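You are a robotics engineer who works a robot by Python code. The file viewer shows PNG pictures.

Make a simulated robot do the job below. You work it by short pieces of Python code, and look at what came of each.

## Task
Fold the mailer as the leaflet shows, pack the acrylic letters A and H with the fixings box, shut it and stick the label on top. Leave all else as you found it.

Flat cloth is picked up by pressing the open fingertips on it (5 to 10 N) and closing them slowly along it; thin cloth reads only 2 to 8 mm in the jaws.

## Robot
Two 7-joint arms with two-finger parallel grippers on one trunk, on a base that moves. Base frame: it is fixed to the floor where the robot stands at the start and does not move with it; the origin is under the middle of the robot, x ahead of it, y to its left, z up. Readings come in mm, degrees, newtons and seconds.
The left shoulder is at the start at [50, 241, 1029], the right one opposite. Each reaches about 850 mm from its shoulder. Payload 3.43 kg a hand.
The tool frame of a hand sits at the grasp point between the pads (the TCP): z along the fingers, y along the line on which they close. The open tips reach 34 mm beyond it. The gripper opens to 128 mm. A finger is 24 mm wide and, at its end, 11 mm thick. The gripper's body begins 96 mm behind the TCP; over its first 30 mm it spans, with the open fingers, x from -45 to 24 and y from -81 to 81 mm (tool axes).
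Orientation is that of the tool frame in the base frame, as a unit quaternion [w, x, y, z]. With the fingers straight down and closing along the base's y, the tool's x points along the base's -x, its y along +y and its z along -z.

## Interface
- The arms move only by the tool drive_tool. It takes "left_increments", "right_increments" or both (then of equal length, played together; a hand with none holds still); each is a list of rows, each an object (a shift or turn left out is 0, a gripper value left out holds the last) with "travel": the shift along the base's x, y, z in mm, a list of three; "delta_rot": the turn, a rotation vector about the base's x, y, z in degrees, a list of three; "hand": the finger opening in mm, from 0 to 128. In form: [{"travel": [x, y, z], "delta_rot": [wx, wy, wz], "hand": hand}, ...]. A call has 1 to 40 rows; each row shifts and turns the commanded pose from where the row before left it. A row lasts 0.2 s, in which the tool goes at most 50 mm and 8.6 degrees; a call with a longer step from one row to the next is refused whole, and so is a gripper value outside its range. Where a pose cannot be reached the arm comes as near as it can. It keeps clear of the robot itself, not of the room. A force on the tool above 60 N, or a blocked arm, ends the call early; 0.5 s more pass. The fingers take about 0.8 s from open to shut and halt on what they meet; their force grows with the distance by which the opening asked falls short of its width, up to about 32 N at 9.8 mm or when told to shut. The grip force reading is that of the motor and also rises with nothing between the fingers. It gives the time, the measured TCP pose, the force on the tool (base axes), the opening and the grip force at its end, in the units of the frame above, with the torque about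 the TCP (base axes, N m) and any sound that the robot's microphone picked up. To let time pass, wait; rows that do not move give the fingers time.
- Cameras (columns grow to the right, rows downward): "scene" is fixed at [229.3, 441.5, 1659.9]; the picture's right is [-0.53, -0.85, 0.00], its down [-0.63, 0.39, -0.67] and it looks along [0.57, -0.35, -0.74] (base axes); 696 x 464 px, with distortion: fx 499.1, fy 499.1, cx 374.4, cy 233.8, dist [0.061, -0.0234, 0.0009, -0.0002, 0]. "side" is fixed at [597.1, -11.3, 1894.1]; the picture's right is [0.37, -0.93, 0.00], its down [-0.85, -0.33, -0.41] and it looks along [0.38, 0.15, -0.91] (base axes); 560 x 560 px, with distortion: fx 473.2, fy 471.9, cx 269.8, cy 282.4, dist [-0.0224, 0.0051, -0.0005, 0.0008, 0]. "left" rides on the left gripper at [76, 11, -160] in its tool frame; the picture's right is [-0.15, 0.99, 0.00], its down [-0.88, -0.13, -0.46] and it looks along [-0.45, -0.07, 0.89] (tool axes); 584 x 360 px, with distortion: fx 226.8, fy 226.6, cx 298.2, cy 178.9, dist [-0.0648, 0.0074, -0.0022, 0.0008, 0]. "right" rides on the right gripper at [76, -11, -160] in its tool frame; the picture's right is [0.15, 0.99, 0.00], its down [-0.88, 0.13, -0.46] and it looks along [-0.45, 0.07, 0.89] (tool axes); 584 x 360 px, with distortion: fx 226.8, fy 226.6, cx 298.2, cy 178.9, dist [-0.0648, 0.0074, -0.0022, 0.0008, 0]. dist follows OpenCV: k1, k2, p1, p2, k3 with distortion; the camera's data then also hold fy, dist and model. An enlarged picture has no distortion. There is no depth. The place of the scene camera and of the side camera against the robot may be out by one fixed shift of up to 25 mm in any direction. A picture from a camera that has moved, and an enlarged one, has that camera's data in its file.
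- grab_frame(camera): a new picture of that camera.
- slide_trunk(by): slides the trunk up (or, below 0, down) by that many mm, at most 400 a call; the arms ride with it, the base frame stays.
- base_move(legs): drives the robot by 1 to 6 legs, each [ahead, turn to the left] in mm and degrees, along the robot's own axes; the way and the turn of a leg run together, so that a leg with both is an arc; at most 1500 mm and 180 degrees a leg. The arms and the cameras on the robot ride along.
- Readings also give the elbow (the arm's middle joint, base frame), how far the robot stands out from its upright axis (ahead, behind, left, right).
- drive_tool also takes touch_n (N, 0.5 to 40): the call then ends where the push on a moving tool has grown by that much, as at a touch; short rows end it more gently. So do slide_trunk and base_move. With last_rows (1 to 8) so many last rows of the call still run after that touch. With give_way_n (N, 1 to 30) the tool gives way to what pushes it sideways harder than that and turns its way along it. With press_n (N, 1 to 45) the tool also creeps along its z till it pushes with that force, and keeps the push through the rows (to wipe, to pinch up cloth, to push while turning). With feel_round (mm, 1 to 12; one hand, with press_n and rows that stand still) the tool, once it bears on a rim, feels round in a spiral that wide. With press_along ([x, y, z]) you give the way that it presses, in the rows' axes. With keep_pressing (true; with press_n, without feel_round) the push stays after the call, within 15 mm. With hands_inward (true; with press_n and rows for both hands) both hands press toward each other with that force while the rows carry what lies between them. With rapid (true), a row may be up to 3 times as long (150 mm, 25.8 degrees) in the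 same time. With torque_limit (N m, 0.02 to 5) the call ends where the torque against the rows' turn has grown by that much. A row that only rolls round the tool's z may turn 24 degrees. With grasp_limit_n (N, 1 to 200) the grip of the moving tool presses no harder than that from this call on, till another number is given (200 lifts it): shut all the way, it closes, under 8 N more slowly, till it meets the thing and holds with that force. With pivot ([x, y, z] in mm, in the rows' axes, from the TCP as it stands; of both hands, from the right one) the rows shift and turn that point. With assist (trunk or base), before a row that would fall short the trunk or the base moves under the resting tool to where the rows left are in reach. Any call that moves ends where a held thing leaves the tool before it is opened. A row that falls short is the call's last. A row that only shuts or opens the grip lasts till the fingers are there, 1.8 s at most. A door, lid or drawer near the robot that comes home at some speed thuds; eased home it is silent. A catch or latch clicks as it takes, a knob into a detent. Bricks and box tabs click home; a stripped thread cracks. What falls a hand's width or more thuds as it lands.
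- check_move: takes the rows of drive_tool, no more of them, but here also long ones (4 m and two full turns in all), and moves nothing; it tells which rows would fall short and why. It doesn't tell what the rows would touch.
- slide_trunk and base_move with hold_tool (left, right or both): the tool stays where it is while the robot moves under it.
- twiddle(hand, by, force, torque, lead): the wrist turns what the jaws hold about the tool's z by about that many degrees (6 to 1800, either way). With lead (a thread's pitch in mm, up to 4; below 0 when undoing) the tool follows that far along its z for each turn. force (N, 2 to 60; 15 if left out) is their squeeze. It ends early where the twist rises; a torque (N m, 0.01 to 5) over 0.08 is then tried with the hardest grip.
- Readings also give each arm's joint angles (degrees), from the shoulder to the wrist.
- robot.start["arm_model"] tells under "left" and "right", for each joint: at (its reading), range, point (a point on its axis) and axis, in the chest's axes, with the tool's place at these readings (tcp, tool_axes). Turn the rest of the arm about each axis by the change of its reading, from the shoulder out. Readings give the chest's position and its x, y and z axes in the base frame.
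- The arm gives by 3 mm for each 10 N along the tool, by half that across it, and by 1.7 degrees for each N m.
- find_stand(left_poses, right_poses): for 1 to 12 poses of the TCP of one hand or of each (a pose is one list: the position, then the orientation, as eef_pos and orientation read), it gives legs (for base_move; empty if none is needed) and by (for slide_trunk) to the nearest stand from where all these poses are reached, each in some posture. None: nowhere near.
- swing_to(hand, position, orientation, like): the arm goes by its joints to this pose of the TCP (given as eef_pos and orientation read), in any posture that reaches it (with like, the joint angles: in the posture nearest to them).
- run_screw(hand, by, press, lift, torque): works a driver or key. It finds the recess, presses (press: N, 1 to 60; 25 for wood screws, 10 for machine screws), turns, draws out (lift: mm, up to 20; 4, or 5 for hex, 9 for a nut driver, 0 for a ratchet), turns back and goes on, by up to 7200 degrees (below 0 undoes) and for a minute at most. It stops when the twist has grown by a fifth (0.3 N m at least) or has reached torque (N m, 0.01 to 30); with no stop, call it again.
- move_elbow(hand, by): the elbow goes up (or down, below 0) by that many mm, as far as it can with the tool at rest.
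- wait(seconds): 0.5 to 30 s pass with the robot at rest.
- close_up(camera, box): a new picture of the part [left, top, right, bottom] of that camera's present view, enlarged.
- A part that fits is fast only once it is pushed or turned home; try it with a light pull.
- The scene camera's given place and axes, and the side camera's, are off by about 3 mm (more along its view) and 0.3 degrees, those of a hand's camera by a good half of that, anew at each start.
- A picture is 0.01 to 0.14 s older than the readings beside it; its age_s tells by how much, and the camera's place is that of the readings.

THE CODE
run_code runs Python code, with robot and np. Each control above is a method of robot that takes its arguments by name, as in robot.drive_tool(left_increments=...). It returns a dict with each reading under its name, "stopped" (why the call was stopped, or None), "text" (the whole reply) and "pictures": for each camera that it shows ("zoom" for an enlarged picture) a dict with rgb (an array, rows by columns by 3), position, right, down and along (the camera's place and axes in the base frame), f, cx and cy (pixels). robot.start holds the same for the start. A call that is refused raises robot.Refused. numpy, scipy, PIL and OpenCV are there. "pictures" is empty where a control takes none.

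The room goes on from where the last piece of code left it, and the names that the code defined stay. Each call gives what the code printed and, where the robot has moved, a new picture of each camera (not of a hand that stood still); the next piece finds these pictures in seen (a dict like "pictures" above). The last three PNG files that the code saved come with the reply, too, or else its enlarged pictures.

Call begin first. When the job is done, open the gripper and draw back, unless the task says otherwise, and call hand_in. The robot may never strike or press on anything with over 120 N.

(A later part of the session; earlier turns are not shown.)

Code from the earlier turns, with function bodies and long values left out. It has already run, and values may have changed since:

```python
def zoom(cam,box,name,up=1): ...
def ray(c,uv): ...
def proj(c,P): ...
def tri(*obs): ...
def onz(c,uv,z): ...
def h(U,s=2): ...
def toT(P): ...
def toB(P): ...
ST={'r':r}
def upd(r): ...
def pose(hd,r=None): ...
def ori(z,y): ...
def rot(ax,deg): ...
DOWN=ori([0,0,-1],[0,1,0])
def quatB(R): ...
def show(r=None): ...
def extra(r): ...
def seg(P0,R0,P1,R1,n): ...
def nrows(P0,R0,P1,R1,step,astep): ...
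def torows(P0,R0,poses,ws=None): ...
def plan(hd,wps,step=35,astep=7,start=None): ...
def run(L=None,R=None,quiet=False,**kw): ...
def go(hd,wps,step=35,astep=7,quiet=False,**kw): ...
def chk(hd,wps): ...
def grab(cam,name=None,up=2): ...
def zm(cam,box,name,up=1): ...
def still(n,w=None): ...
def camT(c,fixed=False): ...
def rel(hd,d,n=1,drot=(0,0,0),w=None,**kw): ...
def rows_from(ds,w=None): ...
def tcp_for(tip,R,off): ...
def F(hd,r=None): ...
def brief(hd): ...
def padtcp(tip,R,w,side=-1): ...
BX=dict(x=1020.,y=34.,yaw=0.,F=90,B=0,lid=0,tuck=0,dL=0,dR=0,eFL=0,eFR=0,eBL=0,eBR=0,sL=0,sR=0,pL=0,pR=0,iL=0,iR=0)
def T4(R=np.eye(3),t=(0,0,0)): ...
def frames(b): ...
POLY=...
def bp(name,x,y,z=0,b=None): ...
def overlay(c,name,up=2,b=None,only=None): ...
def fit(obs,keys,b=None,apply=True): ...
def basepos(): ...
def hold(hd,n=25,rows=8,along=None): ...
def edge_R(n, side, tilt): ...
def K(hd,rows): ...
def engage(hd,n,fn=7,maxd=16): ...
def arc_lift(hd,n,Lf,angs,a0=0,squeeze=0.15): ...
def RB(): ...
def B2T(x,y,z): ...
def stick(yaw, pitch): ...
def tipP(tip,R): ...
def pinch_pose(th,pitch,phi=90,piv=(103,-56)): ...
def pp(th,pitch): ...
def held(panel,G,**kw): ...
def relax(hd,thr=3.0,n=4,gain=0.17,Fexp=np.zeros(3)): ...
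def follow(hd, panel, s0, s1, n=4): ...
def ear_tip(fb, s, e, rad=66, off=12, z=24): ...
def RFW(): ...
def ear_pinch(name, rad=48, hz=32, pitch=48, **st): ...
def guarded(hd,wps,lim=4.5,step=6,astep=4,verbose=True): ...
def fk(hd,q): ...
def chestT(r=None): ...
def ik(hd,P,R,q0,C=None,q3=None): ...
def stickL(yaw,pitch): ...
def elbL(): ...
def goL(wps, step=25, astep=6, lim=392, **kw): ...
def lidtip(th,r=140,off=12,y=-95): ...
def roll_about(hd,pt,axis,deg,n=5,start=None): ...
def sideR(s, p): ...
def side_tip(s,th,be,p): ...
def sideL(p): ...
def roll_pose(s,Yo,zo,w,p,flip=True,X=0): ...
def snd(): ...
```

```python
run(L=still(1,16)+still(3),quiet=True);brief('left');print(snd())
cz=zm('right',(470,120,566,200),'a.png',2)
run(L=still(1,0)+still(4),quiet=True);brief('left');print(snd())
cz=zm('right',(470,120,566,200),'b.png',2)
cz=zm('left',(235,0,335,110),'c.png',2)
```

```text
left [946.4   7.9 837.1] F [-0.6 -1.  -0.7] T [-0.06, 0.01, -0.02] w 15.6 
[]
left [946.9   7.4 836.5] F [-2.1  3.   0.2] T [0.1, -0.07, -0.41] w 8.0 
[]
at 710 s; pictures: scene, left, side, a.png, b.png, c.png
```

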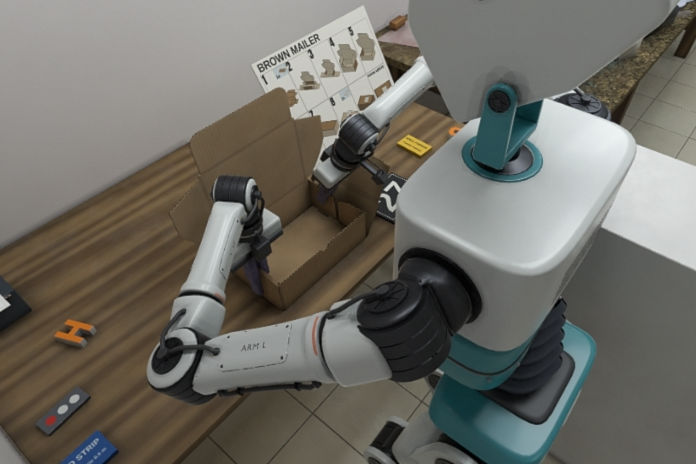

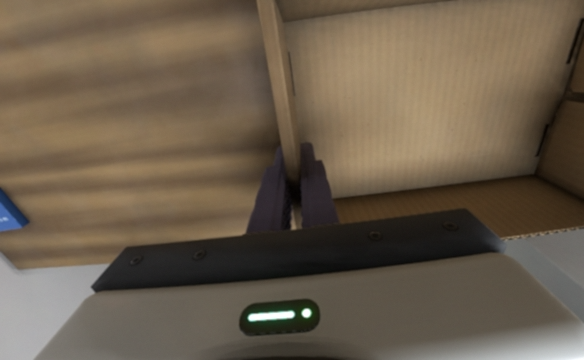

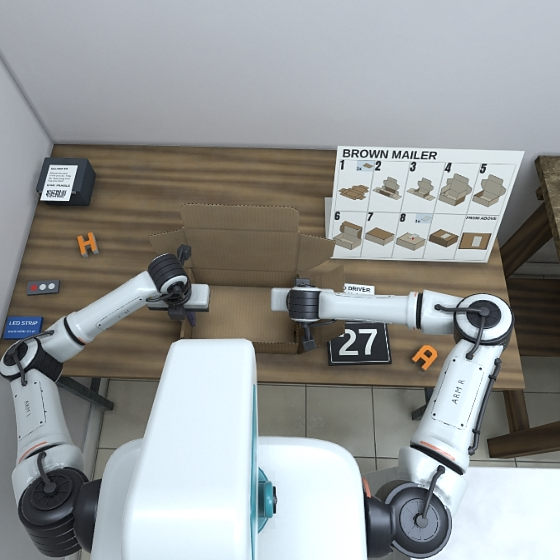

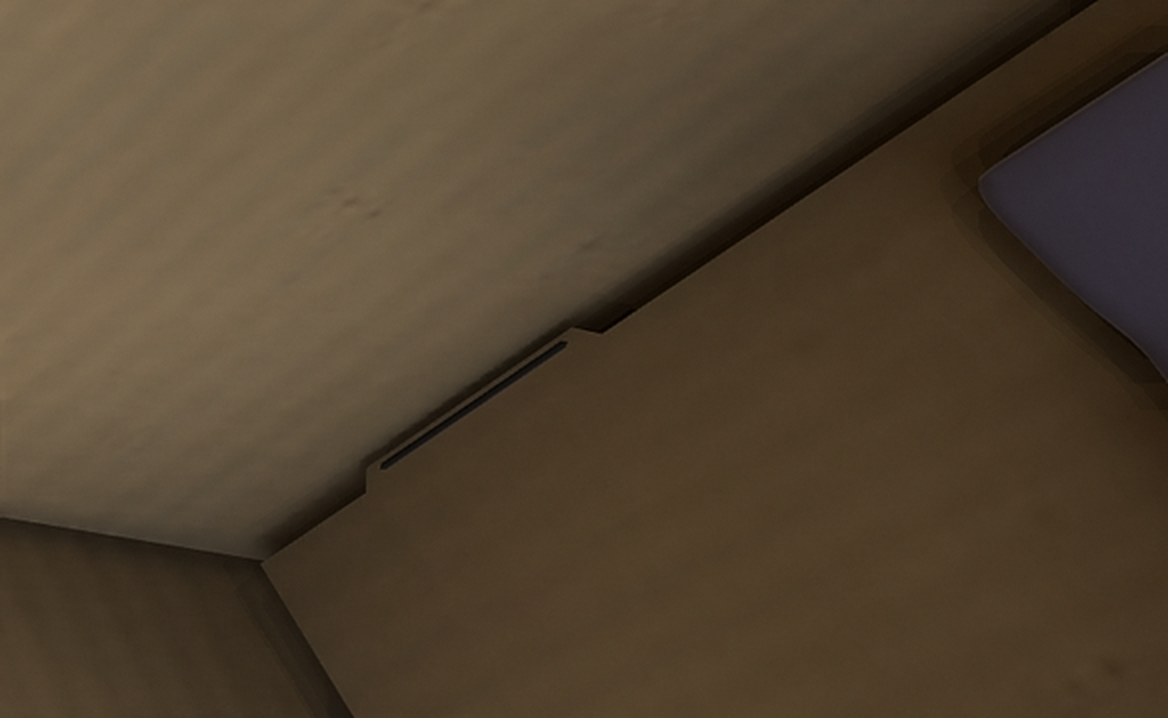

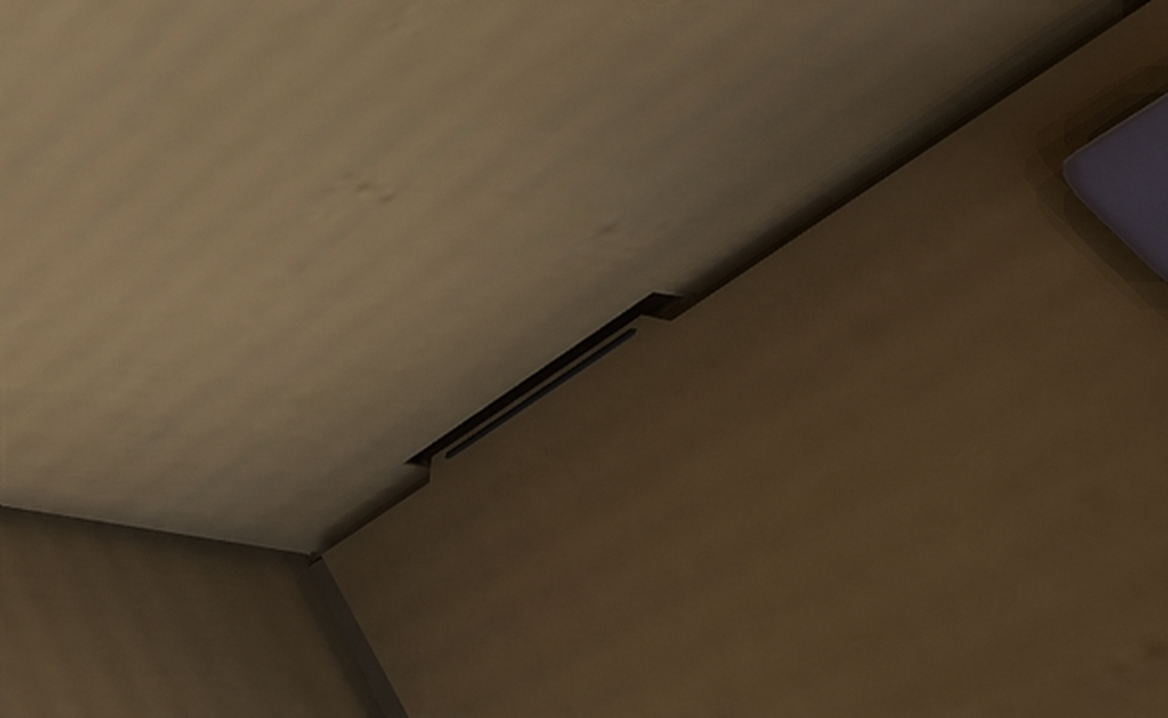

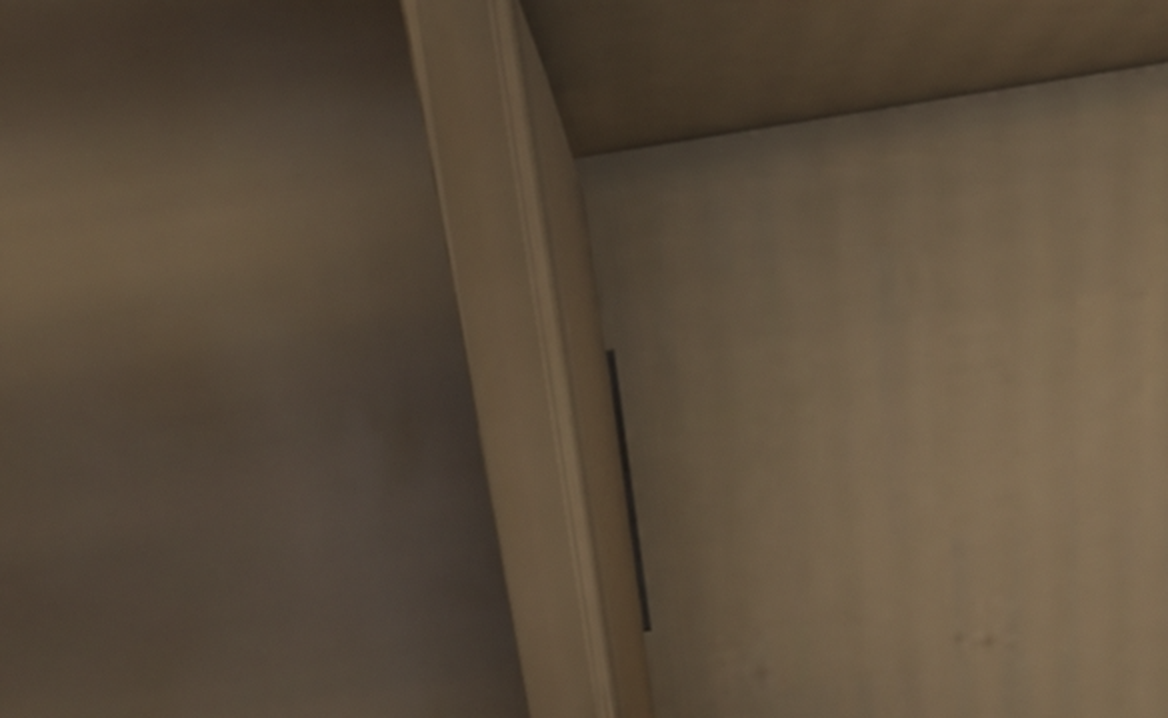

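```python
cs=zm('scene',(255,255,315,315),'a.png',2)
cz=zm('left',(235,0,295,37),'b.png',2)
cz=zm('right',(490,220,570,270),'c.png',2)
```

```text
at 710 s; pictures: a.png, b.png, c.png
```

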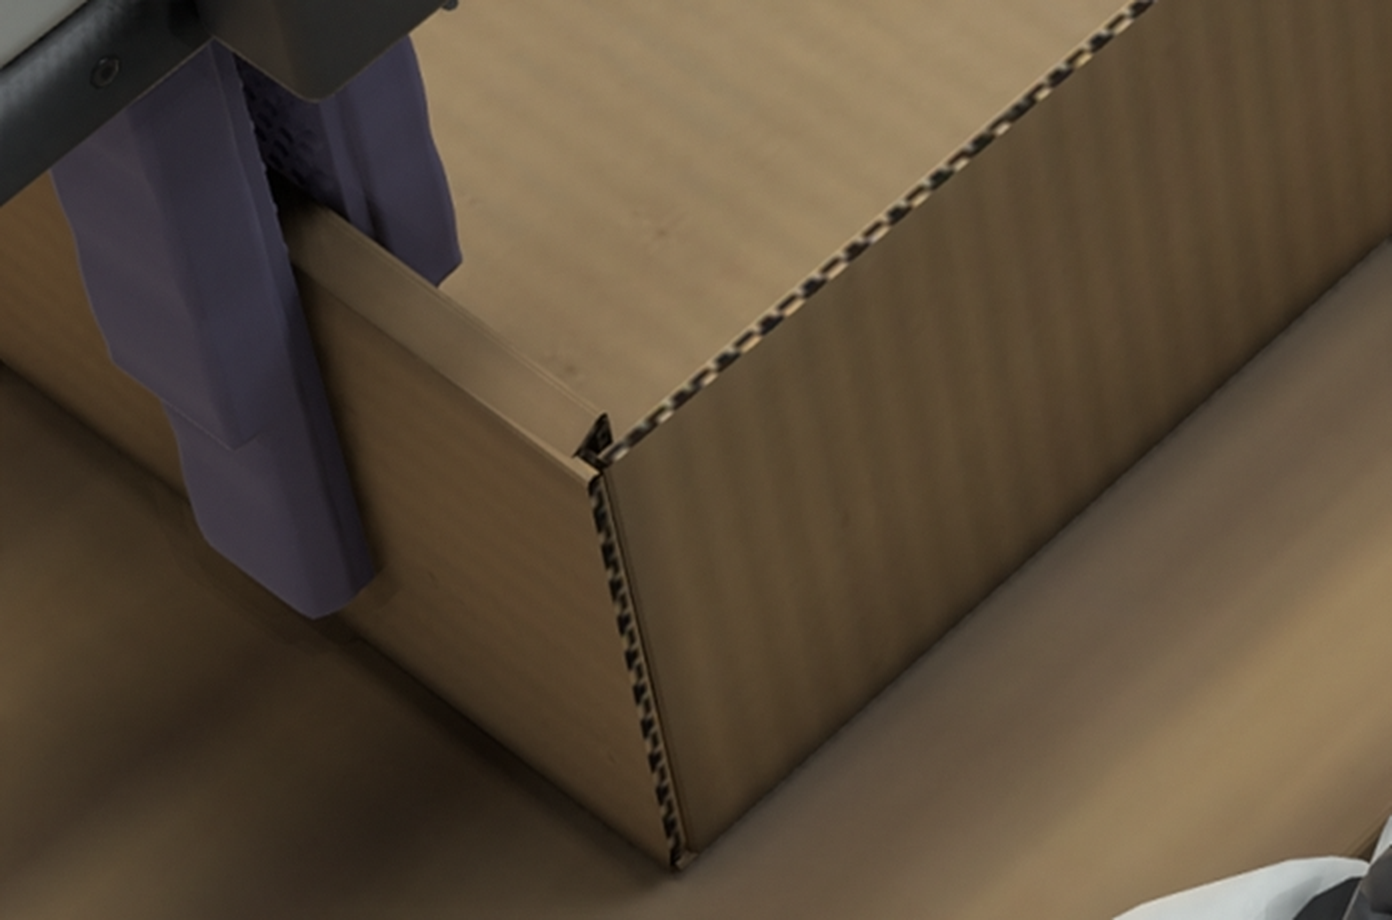

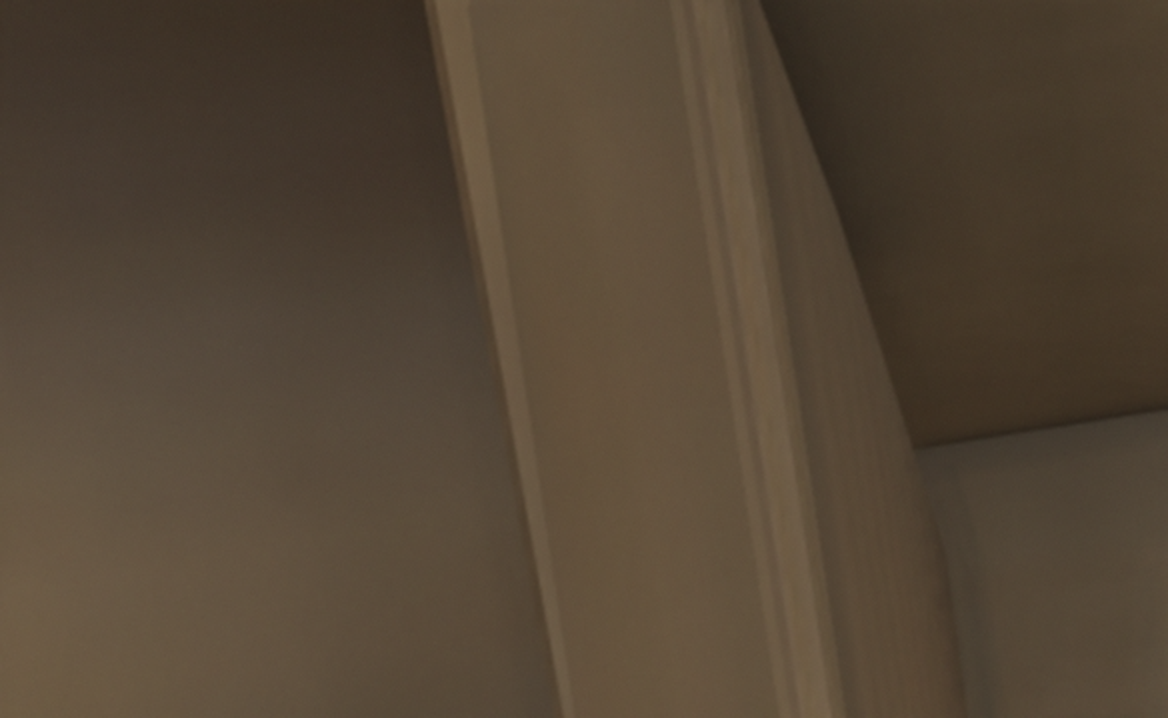

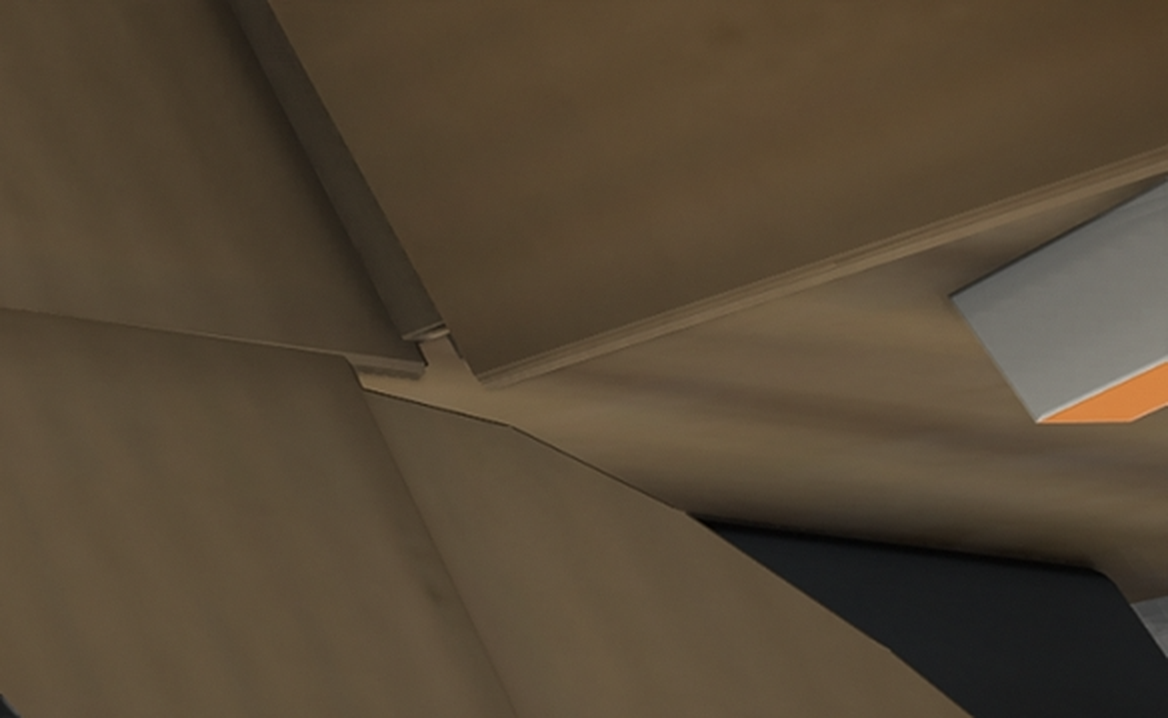

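```python
print(POLY['eBL'],POLY['eFL'],POLY['iL'],POLY['sL'])
run(L=still(1,16)+still(3),quiet=True);brief('left')
cs=zm('scene',(265,265,305,305),'a.png',1)
follow('right','eBR',{'B':88},{'B':90.5},2);BX['B']=90.5;brief('left')
cs=zm('scene',(265,265,305,305),'b.png',1)
c2=zm('side',(140,170,340,370),'c.png',1);overlay(c2,'c.png',2)
```

```text
[(3, 0), (4, 84), (71, 84), (82, 58), (87, 0)] [(-3, 0), (-3, 84), (-69, 84), (-81, 58), (-85, 0)] [(-83, 0), (-82, 90), (-60, 90), (-60, 94), (-33, 94), (-33, 90), (33, 90), (33, 94), (60, 94), (60, 90), (82, 90), (83, 0)] [(-88, 0), (-88, 87), (88, 87), (88, 0)]
left [947.1   6.9 836.9] F [-0.3 -1.2  0.2] T [-0.02, -0.0, -0.02] w 19.4 
{'B': 90.5} right [ 992.7 -252.7  856.6] F [ 0.1 -0.  -0.4] T [-0.06, -0.02, 0.01] w 2.1 
left [947.    7.1 836.8] F [-0.4  0.   0.5] T [-0.02, 0.04, -0.01] w 15.9
at 713 s; pictures: scene, right, left, side, a.png, b.png, c.png
```

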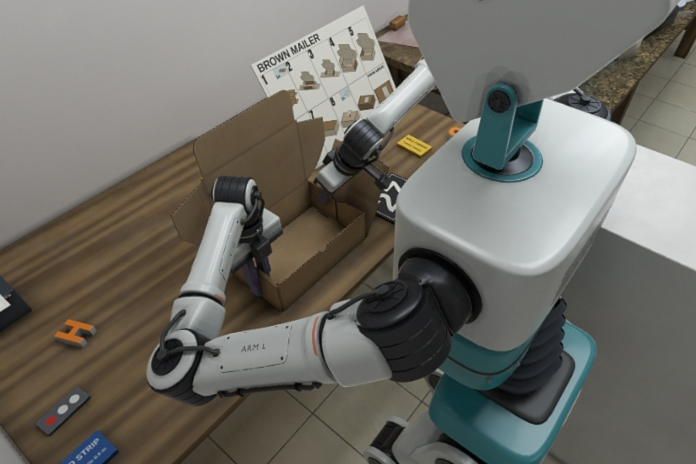

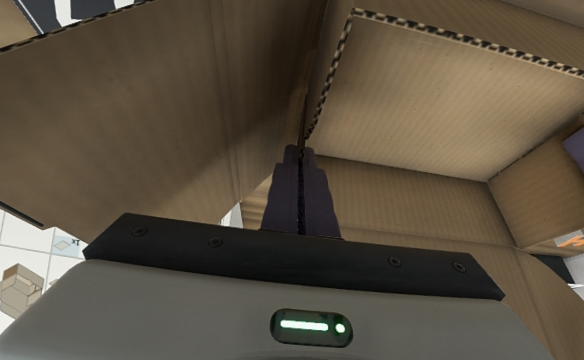

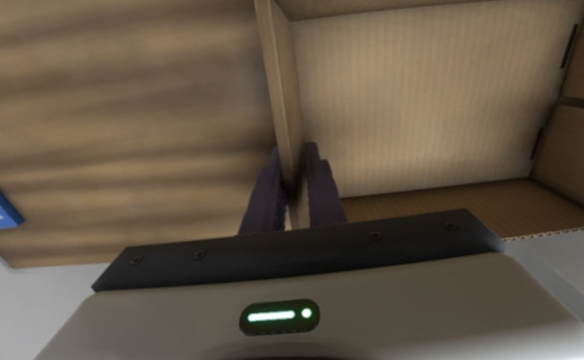

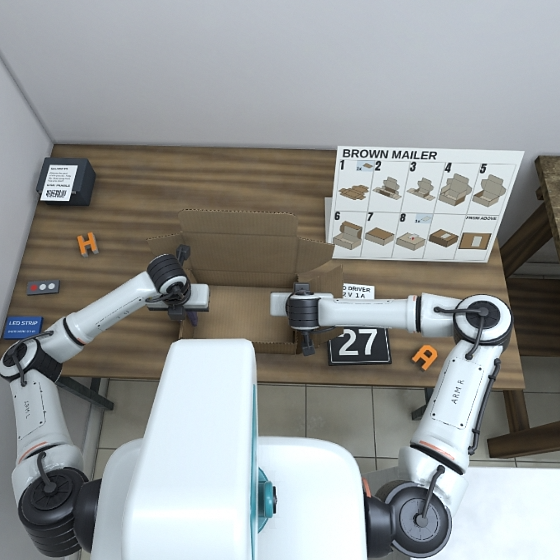

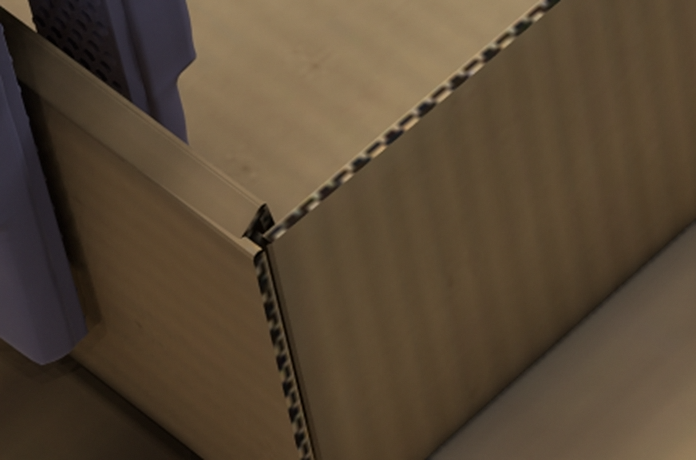

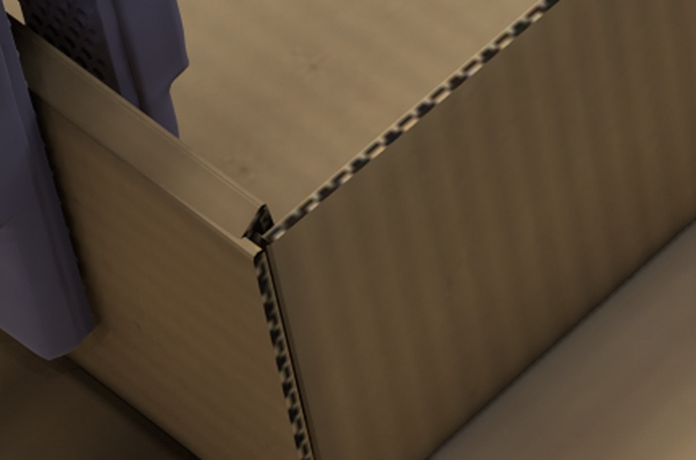

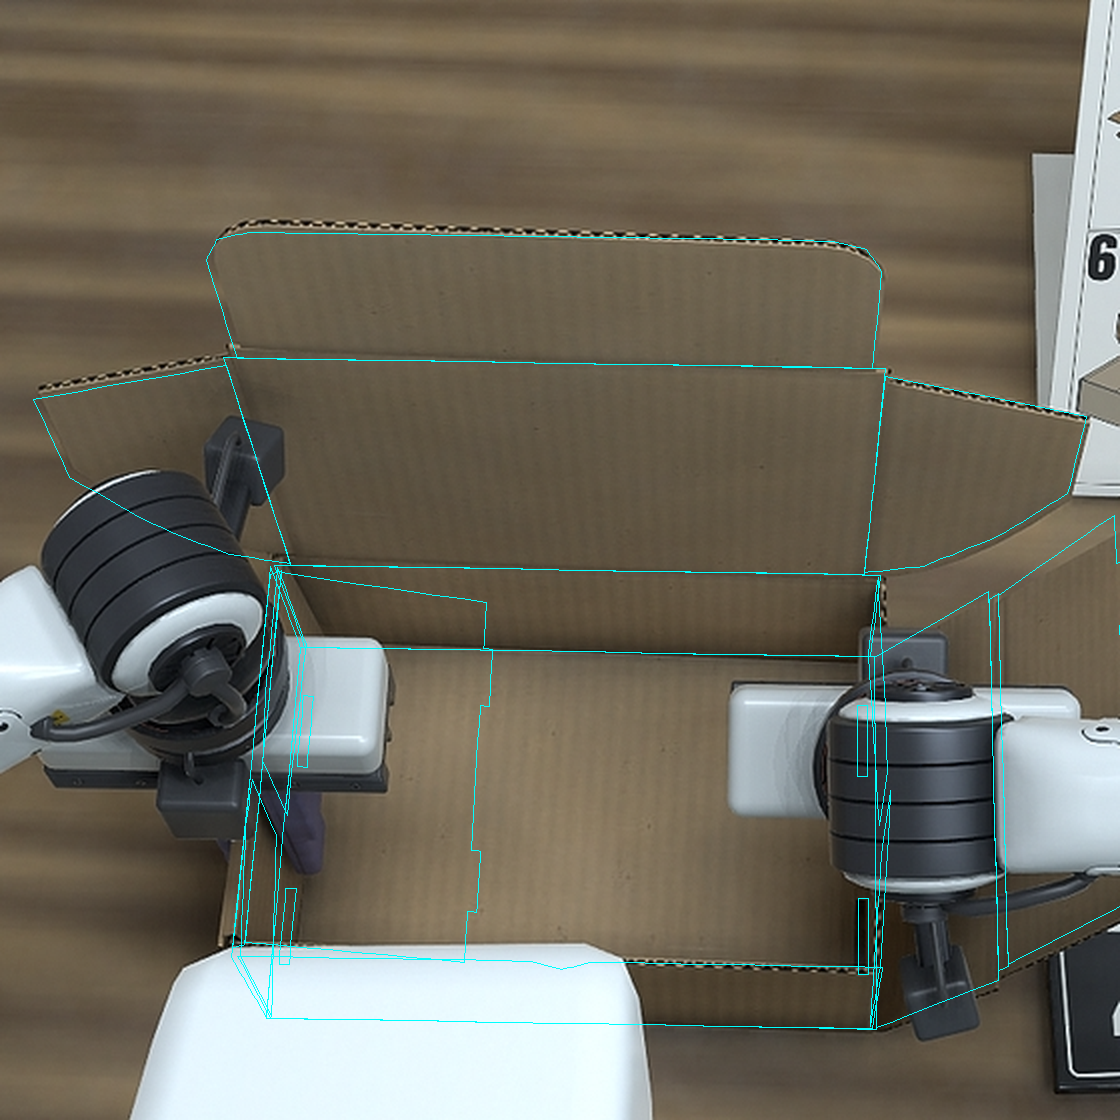

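```python
run(L=still(1,0)+still(5),quiet=True,grasp_limit_n=22);brief('left');print(snd(),ST['r']['left_finger_force'])
relax('left',1.5)
z0=pose('left')[0][2]
for i in range(10):
    run(L=rows_from([np.array([0,0,-0.9])]*2)+still(2),quiet=True)
    r=ST['r'];dz=pose('left')[0][2]-z0
    print(i,round(dz,1),F('left').round(1),r['left_gripper_width'],r['left_finger_force'],snd(),r['stopped'])
    if snd() or F('left')[2]>42 or dz<-7 or r['stopped']: break
cs=zm('scene',(265,265,305,305),'a.png',1)
cz=zm('right',(470,120,566,200),'b.png',2)
```

```text
left [946.7   8.  836.6] F [-2.4  2.1  0.1] T [-0.0, -0.03, -0.31] w 8.6 
[] 22.1
left [945.5   7.8 836.6] F [-2.2  2.1  0.4] T [0.11, 0.03, -0.29] w 8.6 
0 0.0 [-3.6  0.1  3.9] 8.6 22.9 [] None
1 0.0 [-4.2  2.3  6.9] 8.6 22.6 [] None
2 0.0 [-4.1  3.6  9.9] 8.6 22.7 [] None
3 0.0 [-5.4  4.2 14.7] 8.6 22.9 [] None
4 0.0 [-6.2  2.5 18.2] 8.6 22.6 [] None
5 -0.1 [-4.6  4.1 20.6] 8.6 23.5 [] None
6 -0.2 [-4.4  5.4 23.3] 8.6 22.8 [] None
7 -2.8 [-3.   3.7 21.4] 8.6 19.0 [] None
8 -4.9 [-3.   3.2 22.4] 8.8 19.6 [] None
9 -6.5 [-2.7  2.6 22.5] 8.8 19.3 [] None
at 728 s; pictures: scene, left, side, a.png, b.png
```

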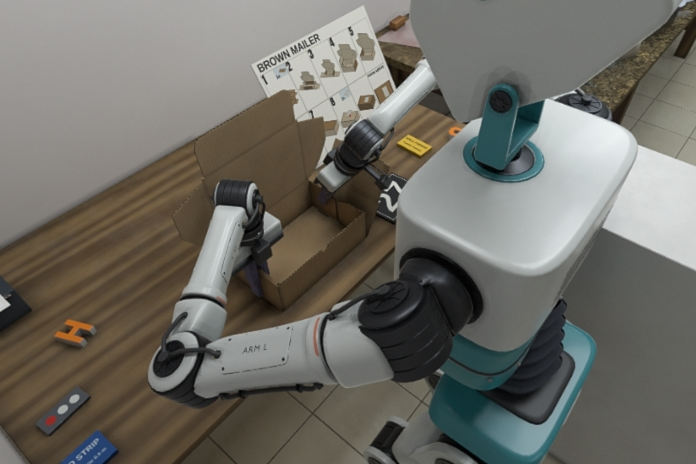

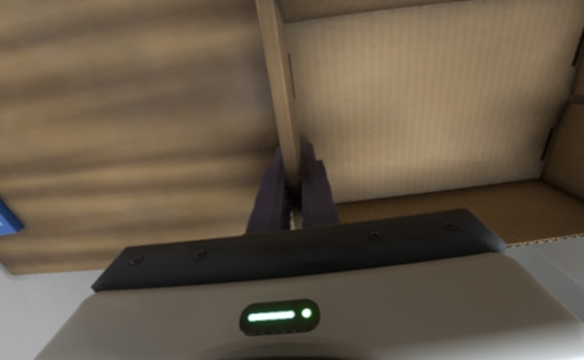

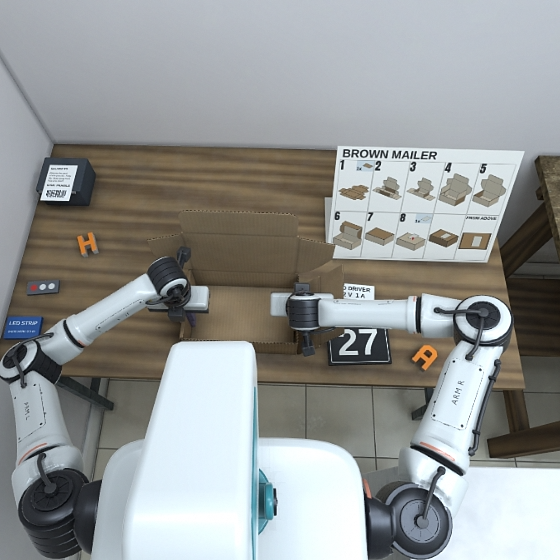

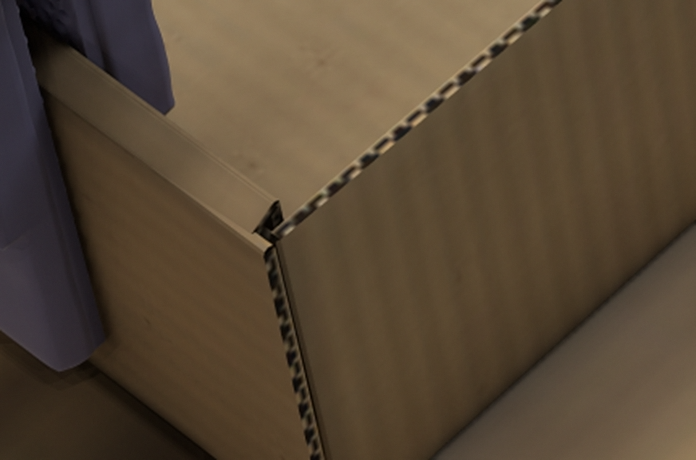

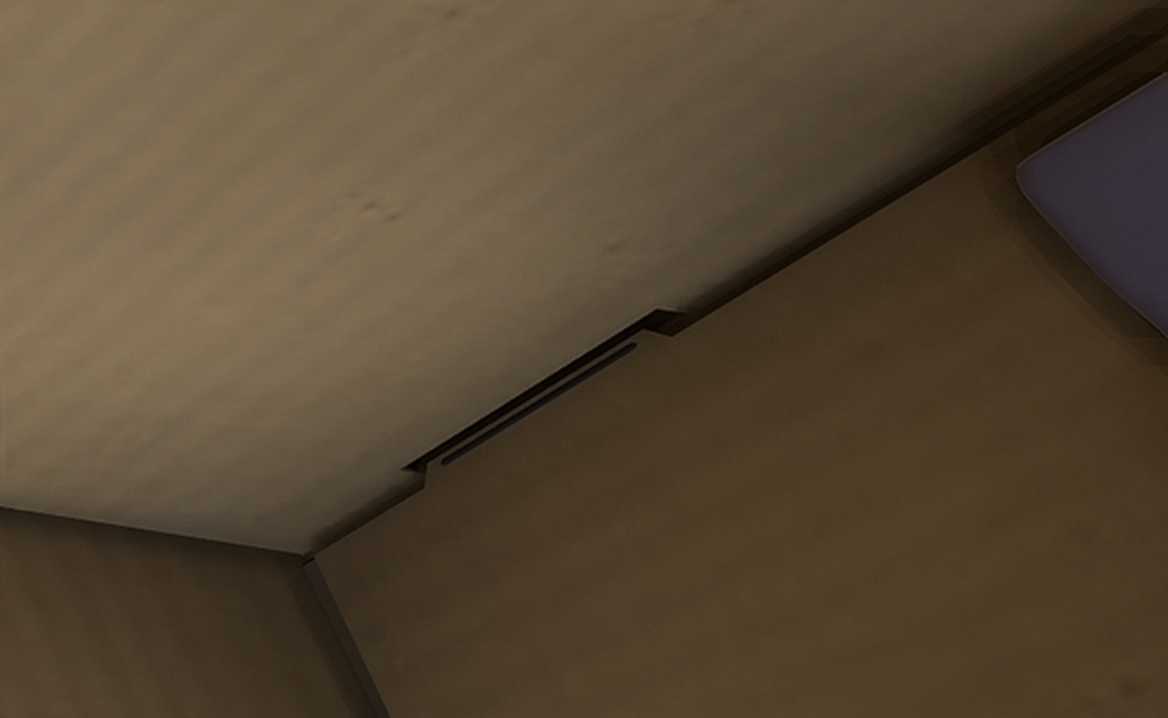

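```python
run(L=rows_from([np.array([-0.5,0.4,3.3])]*2)+still(3),quiet=True);brief('left')
run(L=still(1,15)+still(5),quiet=True,grasp_limit_n=200);brief('left')
P,R=pose('left');tip=P+R[:,2]*34
print(tip-B2T(0,0,0))
w=[]
for a,dx,dz in [(9,3,3),(18,6,5),(27,9,7),(35,12,8)]:
    Q=RB()@rot('y',-a)@RB().T@R;w.append((tipP(tip+[dx,0,dz],Q),Q))
chk('left',w)
ok=guarded('left',w,lim=5,step=8);print(elbL());show()
```

```text
left [946.1   8.3 829.9] F [2.8 1.5 9.8] T [0.08, -0.07, -0.26] w 8.7 
left [946.2   8.6 830.3] F [ 0.2  0.  -0.3] T [-0.02, -0.02, 0.04] w 14.8 
[-18.6 131.1  14.3]
every row is in reach
0 left [942.7   9.6 827. ] F [ 0.2 -1.1 -0.1] T [-0.04, 0.04, -0.01] w 14.8 
1 left [940.7   7.6 834.4] F [-0.   0.2 -0.7] T [-0.01, -0.04, -0.01] w 14.9 
2 left [940.4   8.6 834.1] F [ 0.7 -1.4  0.4] T [0.0, 0.0, 0.0] w 14.4 
3 left [937.9   8.  831.5] F [0.9 1.7 1.4] T [-0.08, 0.09, -0.09] w 14.8 
[ 716.9  296.2 1007.4]
t 735.9 stopped: None
  left P [937.9   8.  831.5] z [ 0.58  0.01 -0.82] y [-0.01 -1.   -0.02] F [0.9 1.7 1.4] w 14.8 gf 1.3 elb [ 717.  296. 1007.] q [  48   44  -75  126 -156   87   75]
  right P [ 993.6 -253.   856.2] z [ 0.47  0.   -0.88] y [-0.01  1.   -0.  ] F [-0.3 -0.9 -1.2] w 2.1 gf 31.4 elb [ 818. -529. 1168.] q [  93   31 -112  112 -126   68  -88]
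  >> left joints allow a turn about the tool's z of: [300.0, -110.0]
at 736 s; pictures: scene, left, side
```

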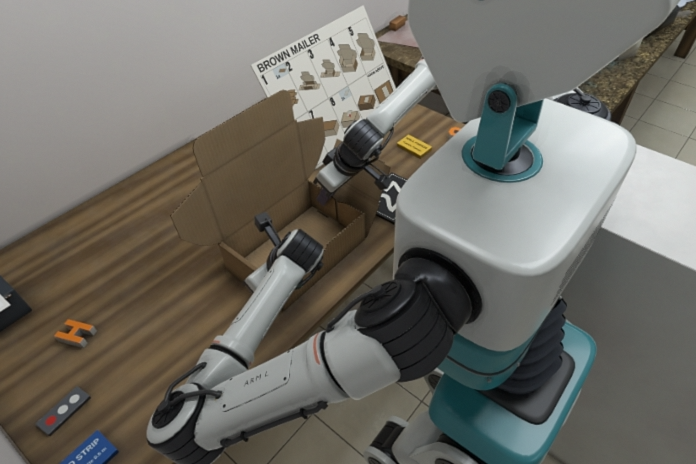

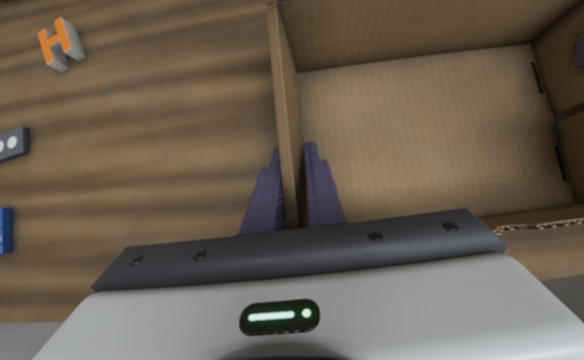

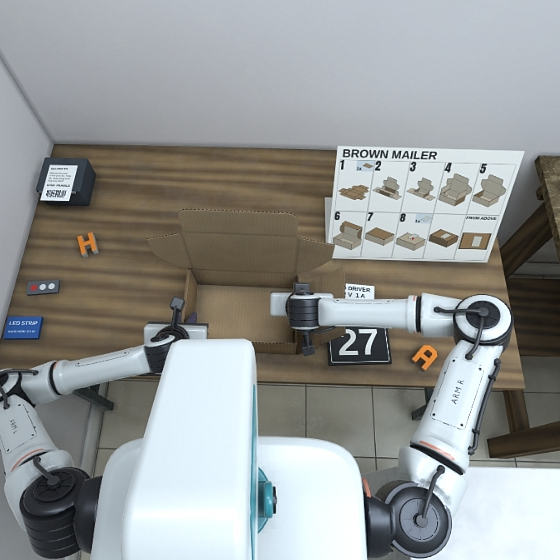

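```python
run(L=still(1,0)+still(6),quiet=True,grasp_limit_n=8);brief('left');print(ST['r']['left_finger_force'])
run(R=still(1,20)+still(3),quiet=True,grasp_limit_n=200);brief('right');brief('left');print(ST['r']['left_finger_force'])
P,R=pose('right')
go('right',[(P-R[:,2]*50,R),(P-R[:,2]*50+[-10,0,70],R)],step=15,quiet=True);brief('right')
Rp=RB()@rot('y',-4)@rot('x',18)@DOWN;print(Rp[:,2])
tipT=np.array([BX['x']+24,6.0,782+93])
wps=[(tipP(tipT+[0,-140,70],Rp),Rp,0),(tipP(tipT+[0,-40,30],Rp),Rp)]
chk('right',wps)
ok=guarded('right',wps,lim=4,step=20);show()
cl=grab('left');overlay(cl,'a.png',2)
```

```text
left [937.5   8.4 831.9] F [-1.5  1.  -0.3] T [-0.24, 0.21, -0.24] w 8.8 
11.6
right [ 993.4 -251.9  856.4] F [-0.3 -0.4 -0.1] T [0.02, -0.02, 0.02] w 19.9 
left [937.9   8.5 831.9] F [-1.1  0.1  0. ] T [-0.23, 0.18, -0.14] w 8.8 
12.4
right [ 958.2 -255.   971. ] F [-1.1 -0.9 -0.4] T [-0.03, 0.03, 0.01] w 19.9 
[ 0.1  0.3 -0.9]
every row is in reach
0 right [ 989.5 -145.3  977.8] F [ 0.5  0.  -0.5] T [0.01, -0.01, 0.02] w 0.0 
1 right [985.6 -40.3 935.7] F [ 0.4 -0.   0.5] T [-0.03, 0.01, -0.05] w 0.0 
t 745.6 stopped: None
  left P [937.7   8.1 831.7] z [ 0.58  0.   -0.82] y [-0.01 -1.   -0.01] F [-0.3 -0.8 -0.5] w 8.8 gf 12.1 elb [ 716.  295. 1009.] q [  48   44  -75  126 -156   86   75]
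  right P [985.6 -40.3 935.7] z [ 0.06  0.31 -0.95] y [-0.03  0.95  0.31] F [ 0.4 -0.   0.5] w 0.0 gf 24.8 elb [ 856. -392. 1172.] q [  92    5  -94   75  -85   69 -110]
  >> right joints allow a turn about the tool's z of: [310.0, -60.0]
at 746 s; pictures: scene, right, left, side, a.png
```

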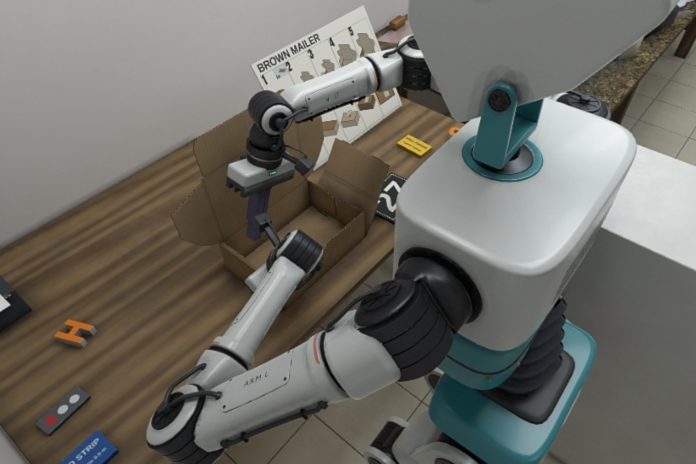

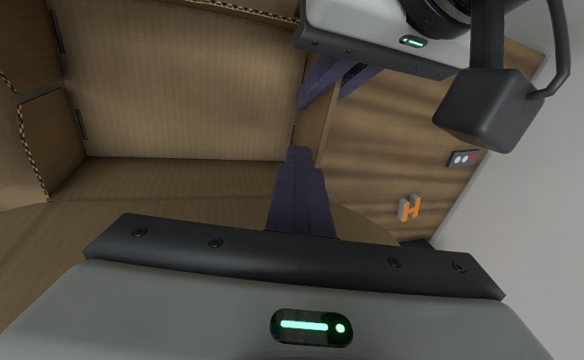

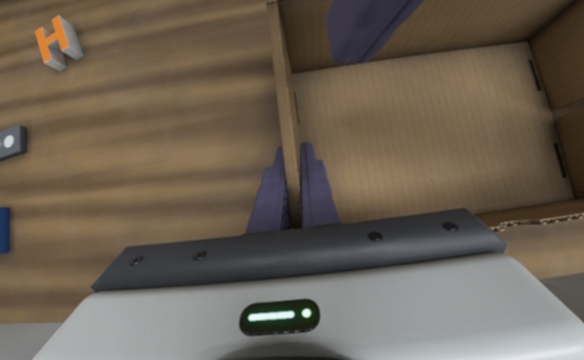

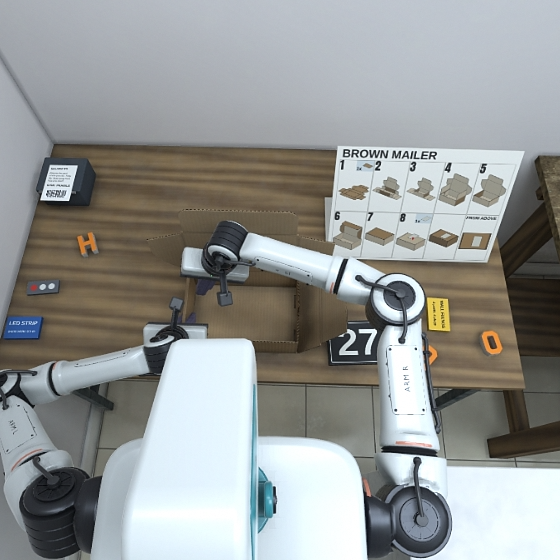

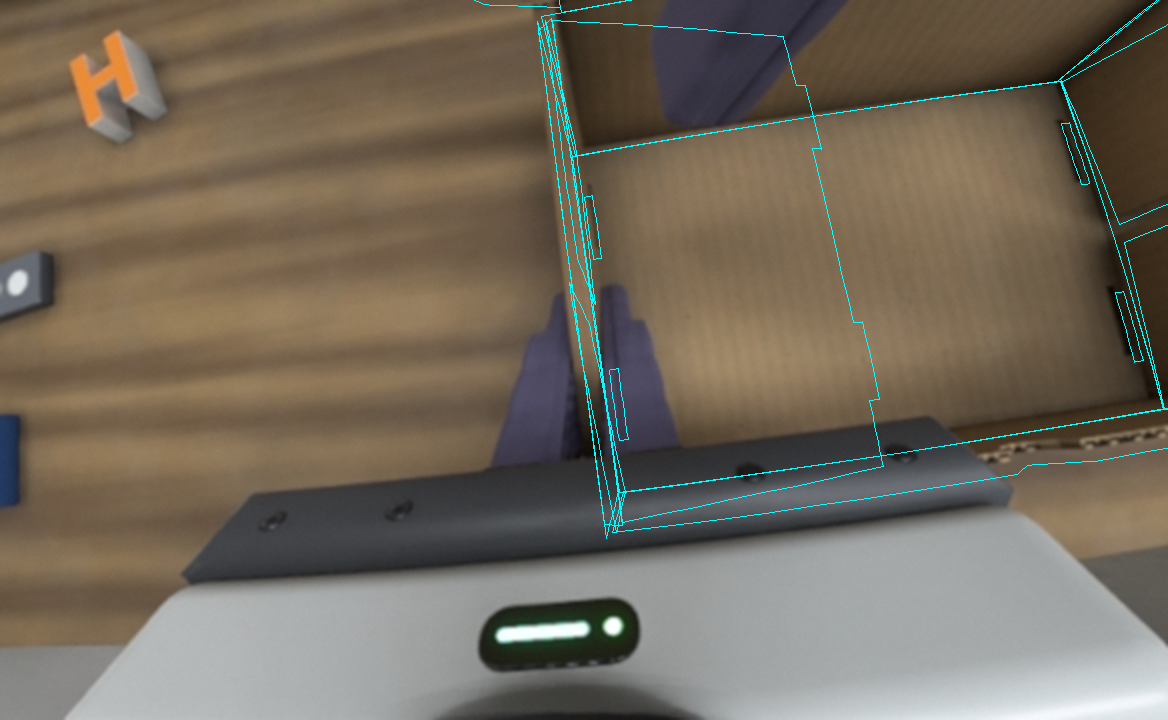

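```python
tipT=np.array([BX['x']+26,3.0,782+93])
ok=guarded('right',[(tipP(tipT+[0,-15,18],Rp),Rp),(tipP(tipT+[0,0,7],Rp),Rp)],lim=4,step=8)
cl=grab('left','a.png')
z0=pose('right')[0][2]
if ok:
  for i in range(16):
    run(R=rows_from([np.array([0,0,-0.8])]*2)+still(2),quiet=True)
    r=ST['r'];dz=pose('right')[0][2]-z0
    print(i,round(dz,1),F('right').round(1),F('left').round(1),r['left_gripper_width'],r['left_finger_force'],snd(),r['stopped'])
    if snd() or F('right')[2]>30 or r['stopped']: break
cz=zm('right',(250,40,390,190),'b.png',2)
cl=grab('left','c.png')
```

```text
0 right [988.1 -25.8 926.1] F [-0.3  0.2  0.1] T [-0.01, -0.01, 0.03] w 0.0 
1 right [990.3  -6.7 913.8] F [ 0.5 -0.6 -0.4] T [0.01, 0.01, -0.02] w 0.0 
0 -1.9 [ 0.1 -0.4 -0.4] [-0.1 -0.6  0.6] 8.8 11.9 [] None
1 -2.8 [0.2 0.8 0.3] [-0.7  0.7  0. ] 8.8 12.2 [] None
2 -4.0 [ 0.6 -0.9 -0.3] [-0.3  0.3  0.1] 8.8 12.3 [] None
3 -6.2 [ 0.1 -0.5  0.3] [-0.2  0.8  0.2] 8.8 12.7 [] None
4 -6.5 [ 0.7 -0.9 -0.4] [0.4 0.4 0.5] 8.8 11.9 [] None
5 -7.4 [-0.2 -0.3  3.7] [-0.6  0.1  0.1] 8.8 12.6 [] None
6 -7.6 [ 0.9 -0.3  6.9] [ 0.9 -0.  -0.5] 8.8 12.4 [] None
7 -7.7 [1.  0.1 8.3] [ 0.9  0.1 -1.4] 8.8 12.0 [] None
8 -7.8 [-1.2 -0.1 10.2] [ 1.3  0.2 -0.1] 8.8 12.9 [] None
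9 -7.9 [-1.2 -0.5 13.7] [1.8 0.8 0.3] 8.8 12.4 [] None
10 -7.9 [-0.1 -2.6 15.3] [ 1.7  2.  -0.8] 8.8 12.2 [] None
11 -7.3 [-2.7 -3.2 19.1] [1.8 1.4 0.1] 8.8 12.3 [] None
12 -7.4 [-3.4 -4.2 22.4] [2.6 2.2 1.3] 8.8 12.3 [] None
13 -7.5 [-2.8 -6.2 24.1] [3.  2.  0.3] 8.8 12.1 [] None
14 -9.0 [-0.4 -5.5 27.5] [2.6 2.3 0.5] 9.3 12.5 [] None
15 -9.5 [ 0.2 -5.7 27.5] [2.9 1.9 0.1] 9.4 13.6 [] None
at 763 s; pictures: scene, right, side, a.png, b.png, c.png
```

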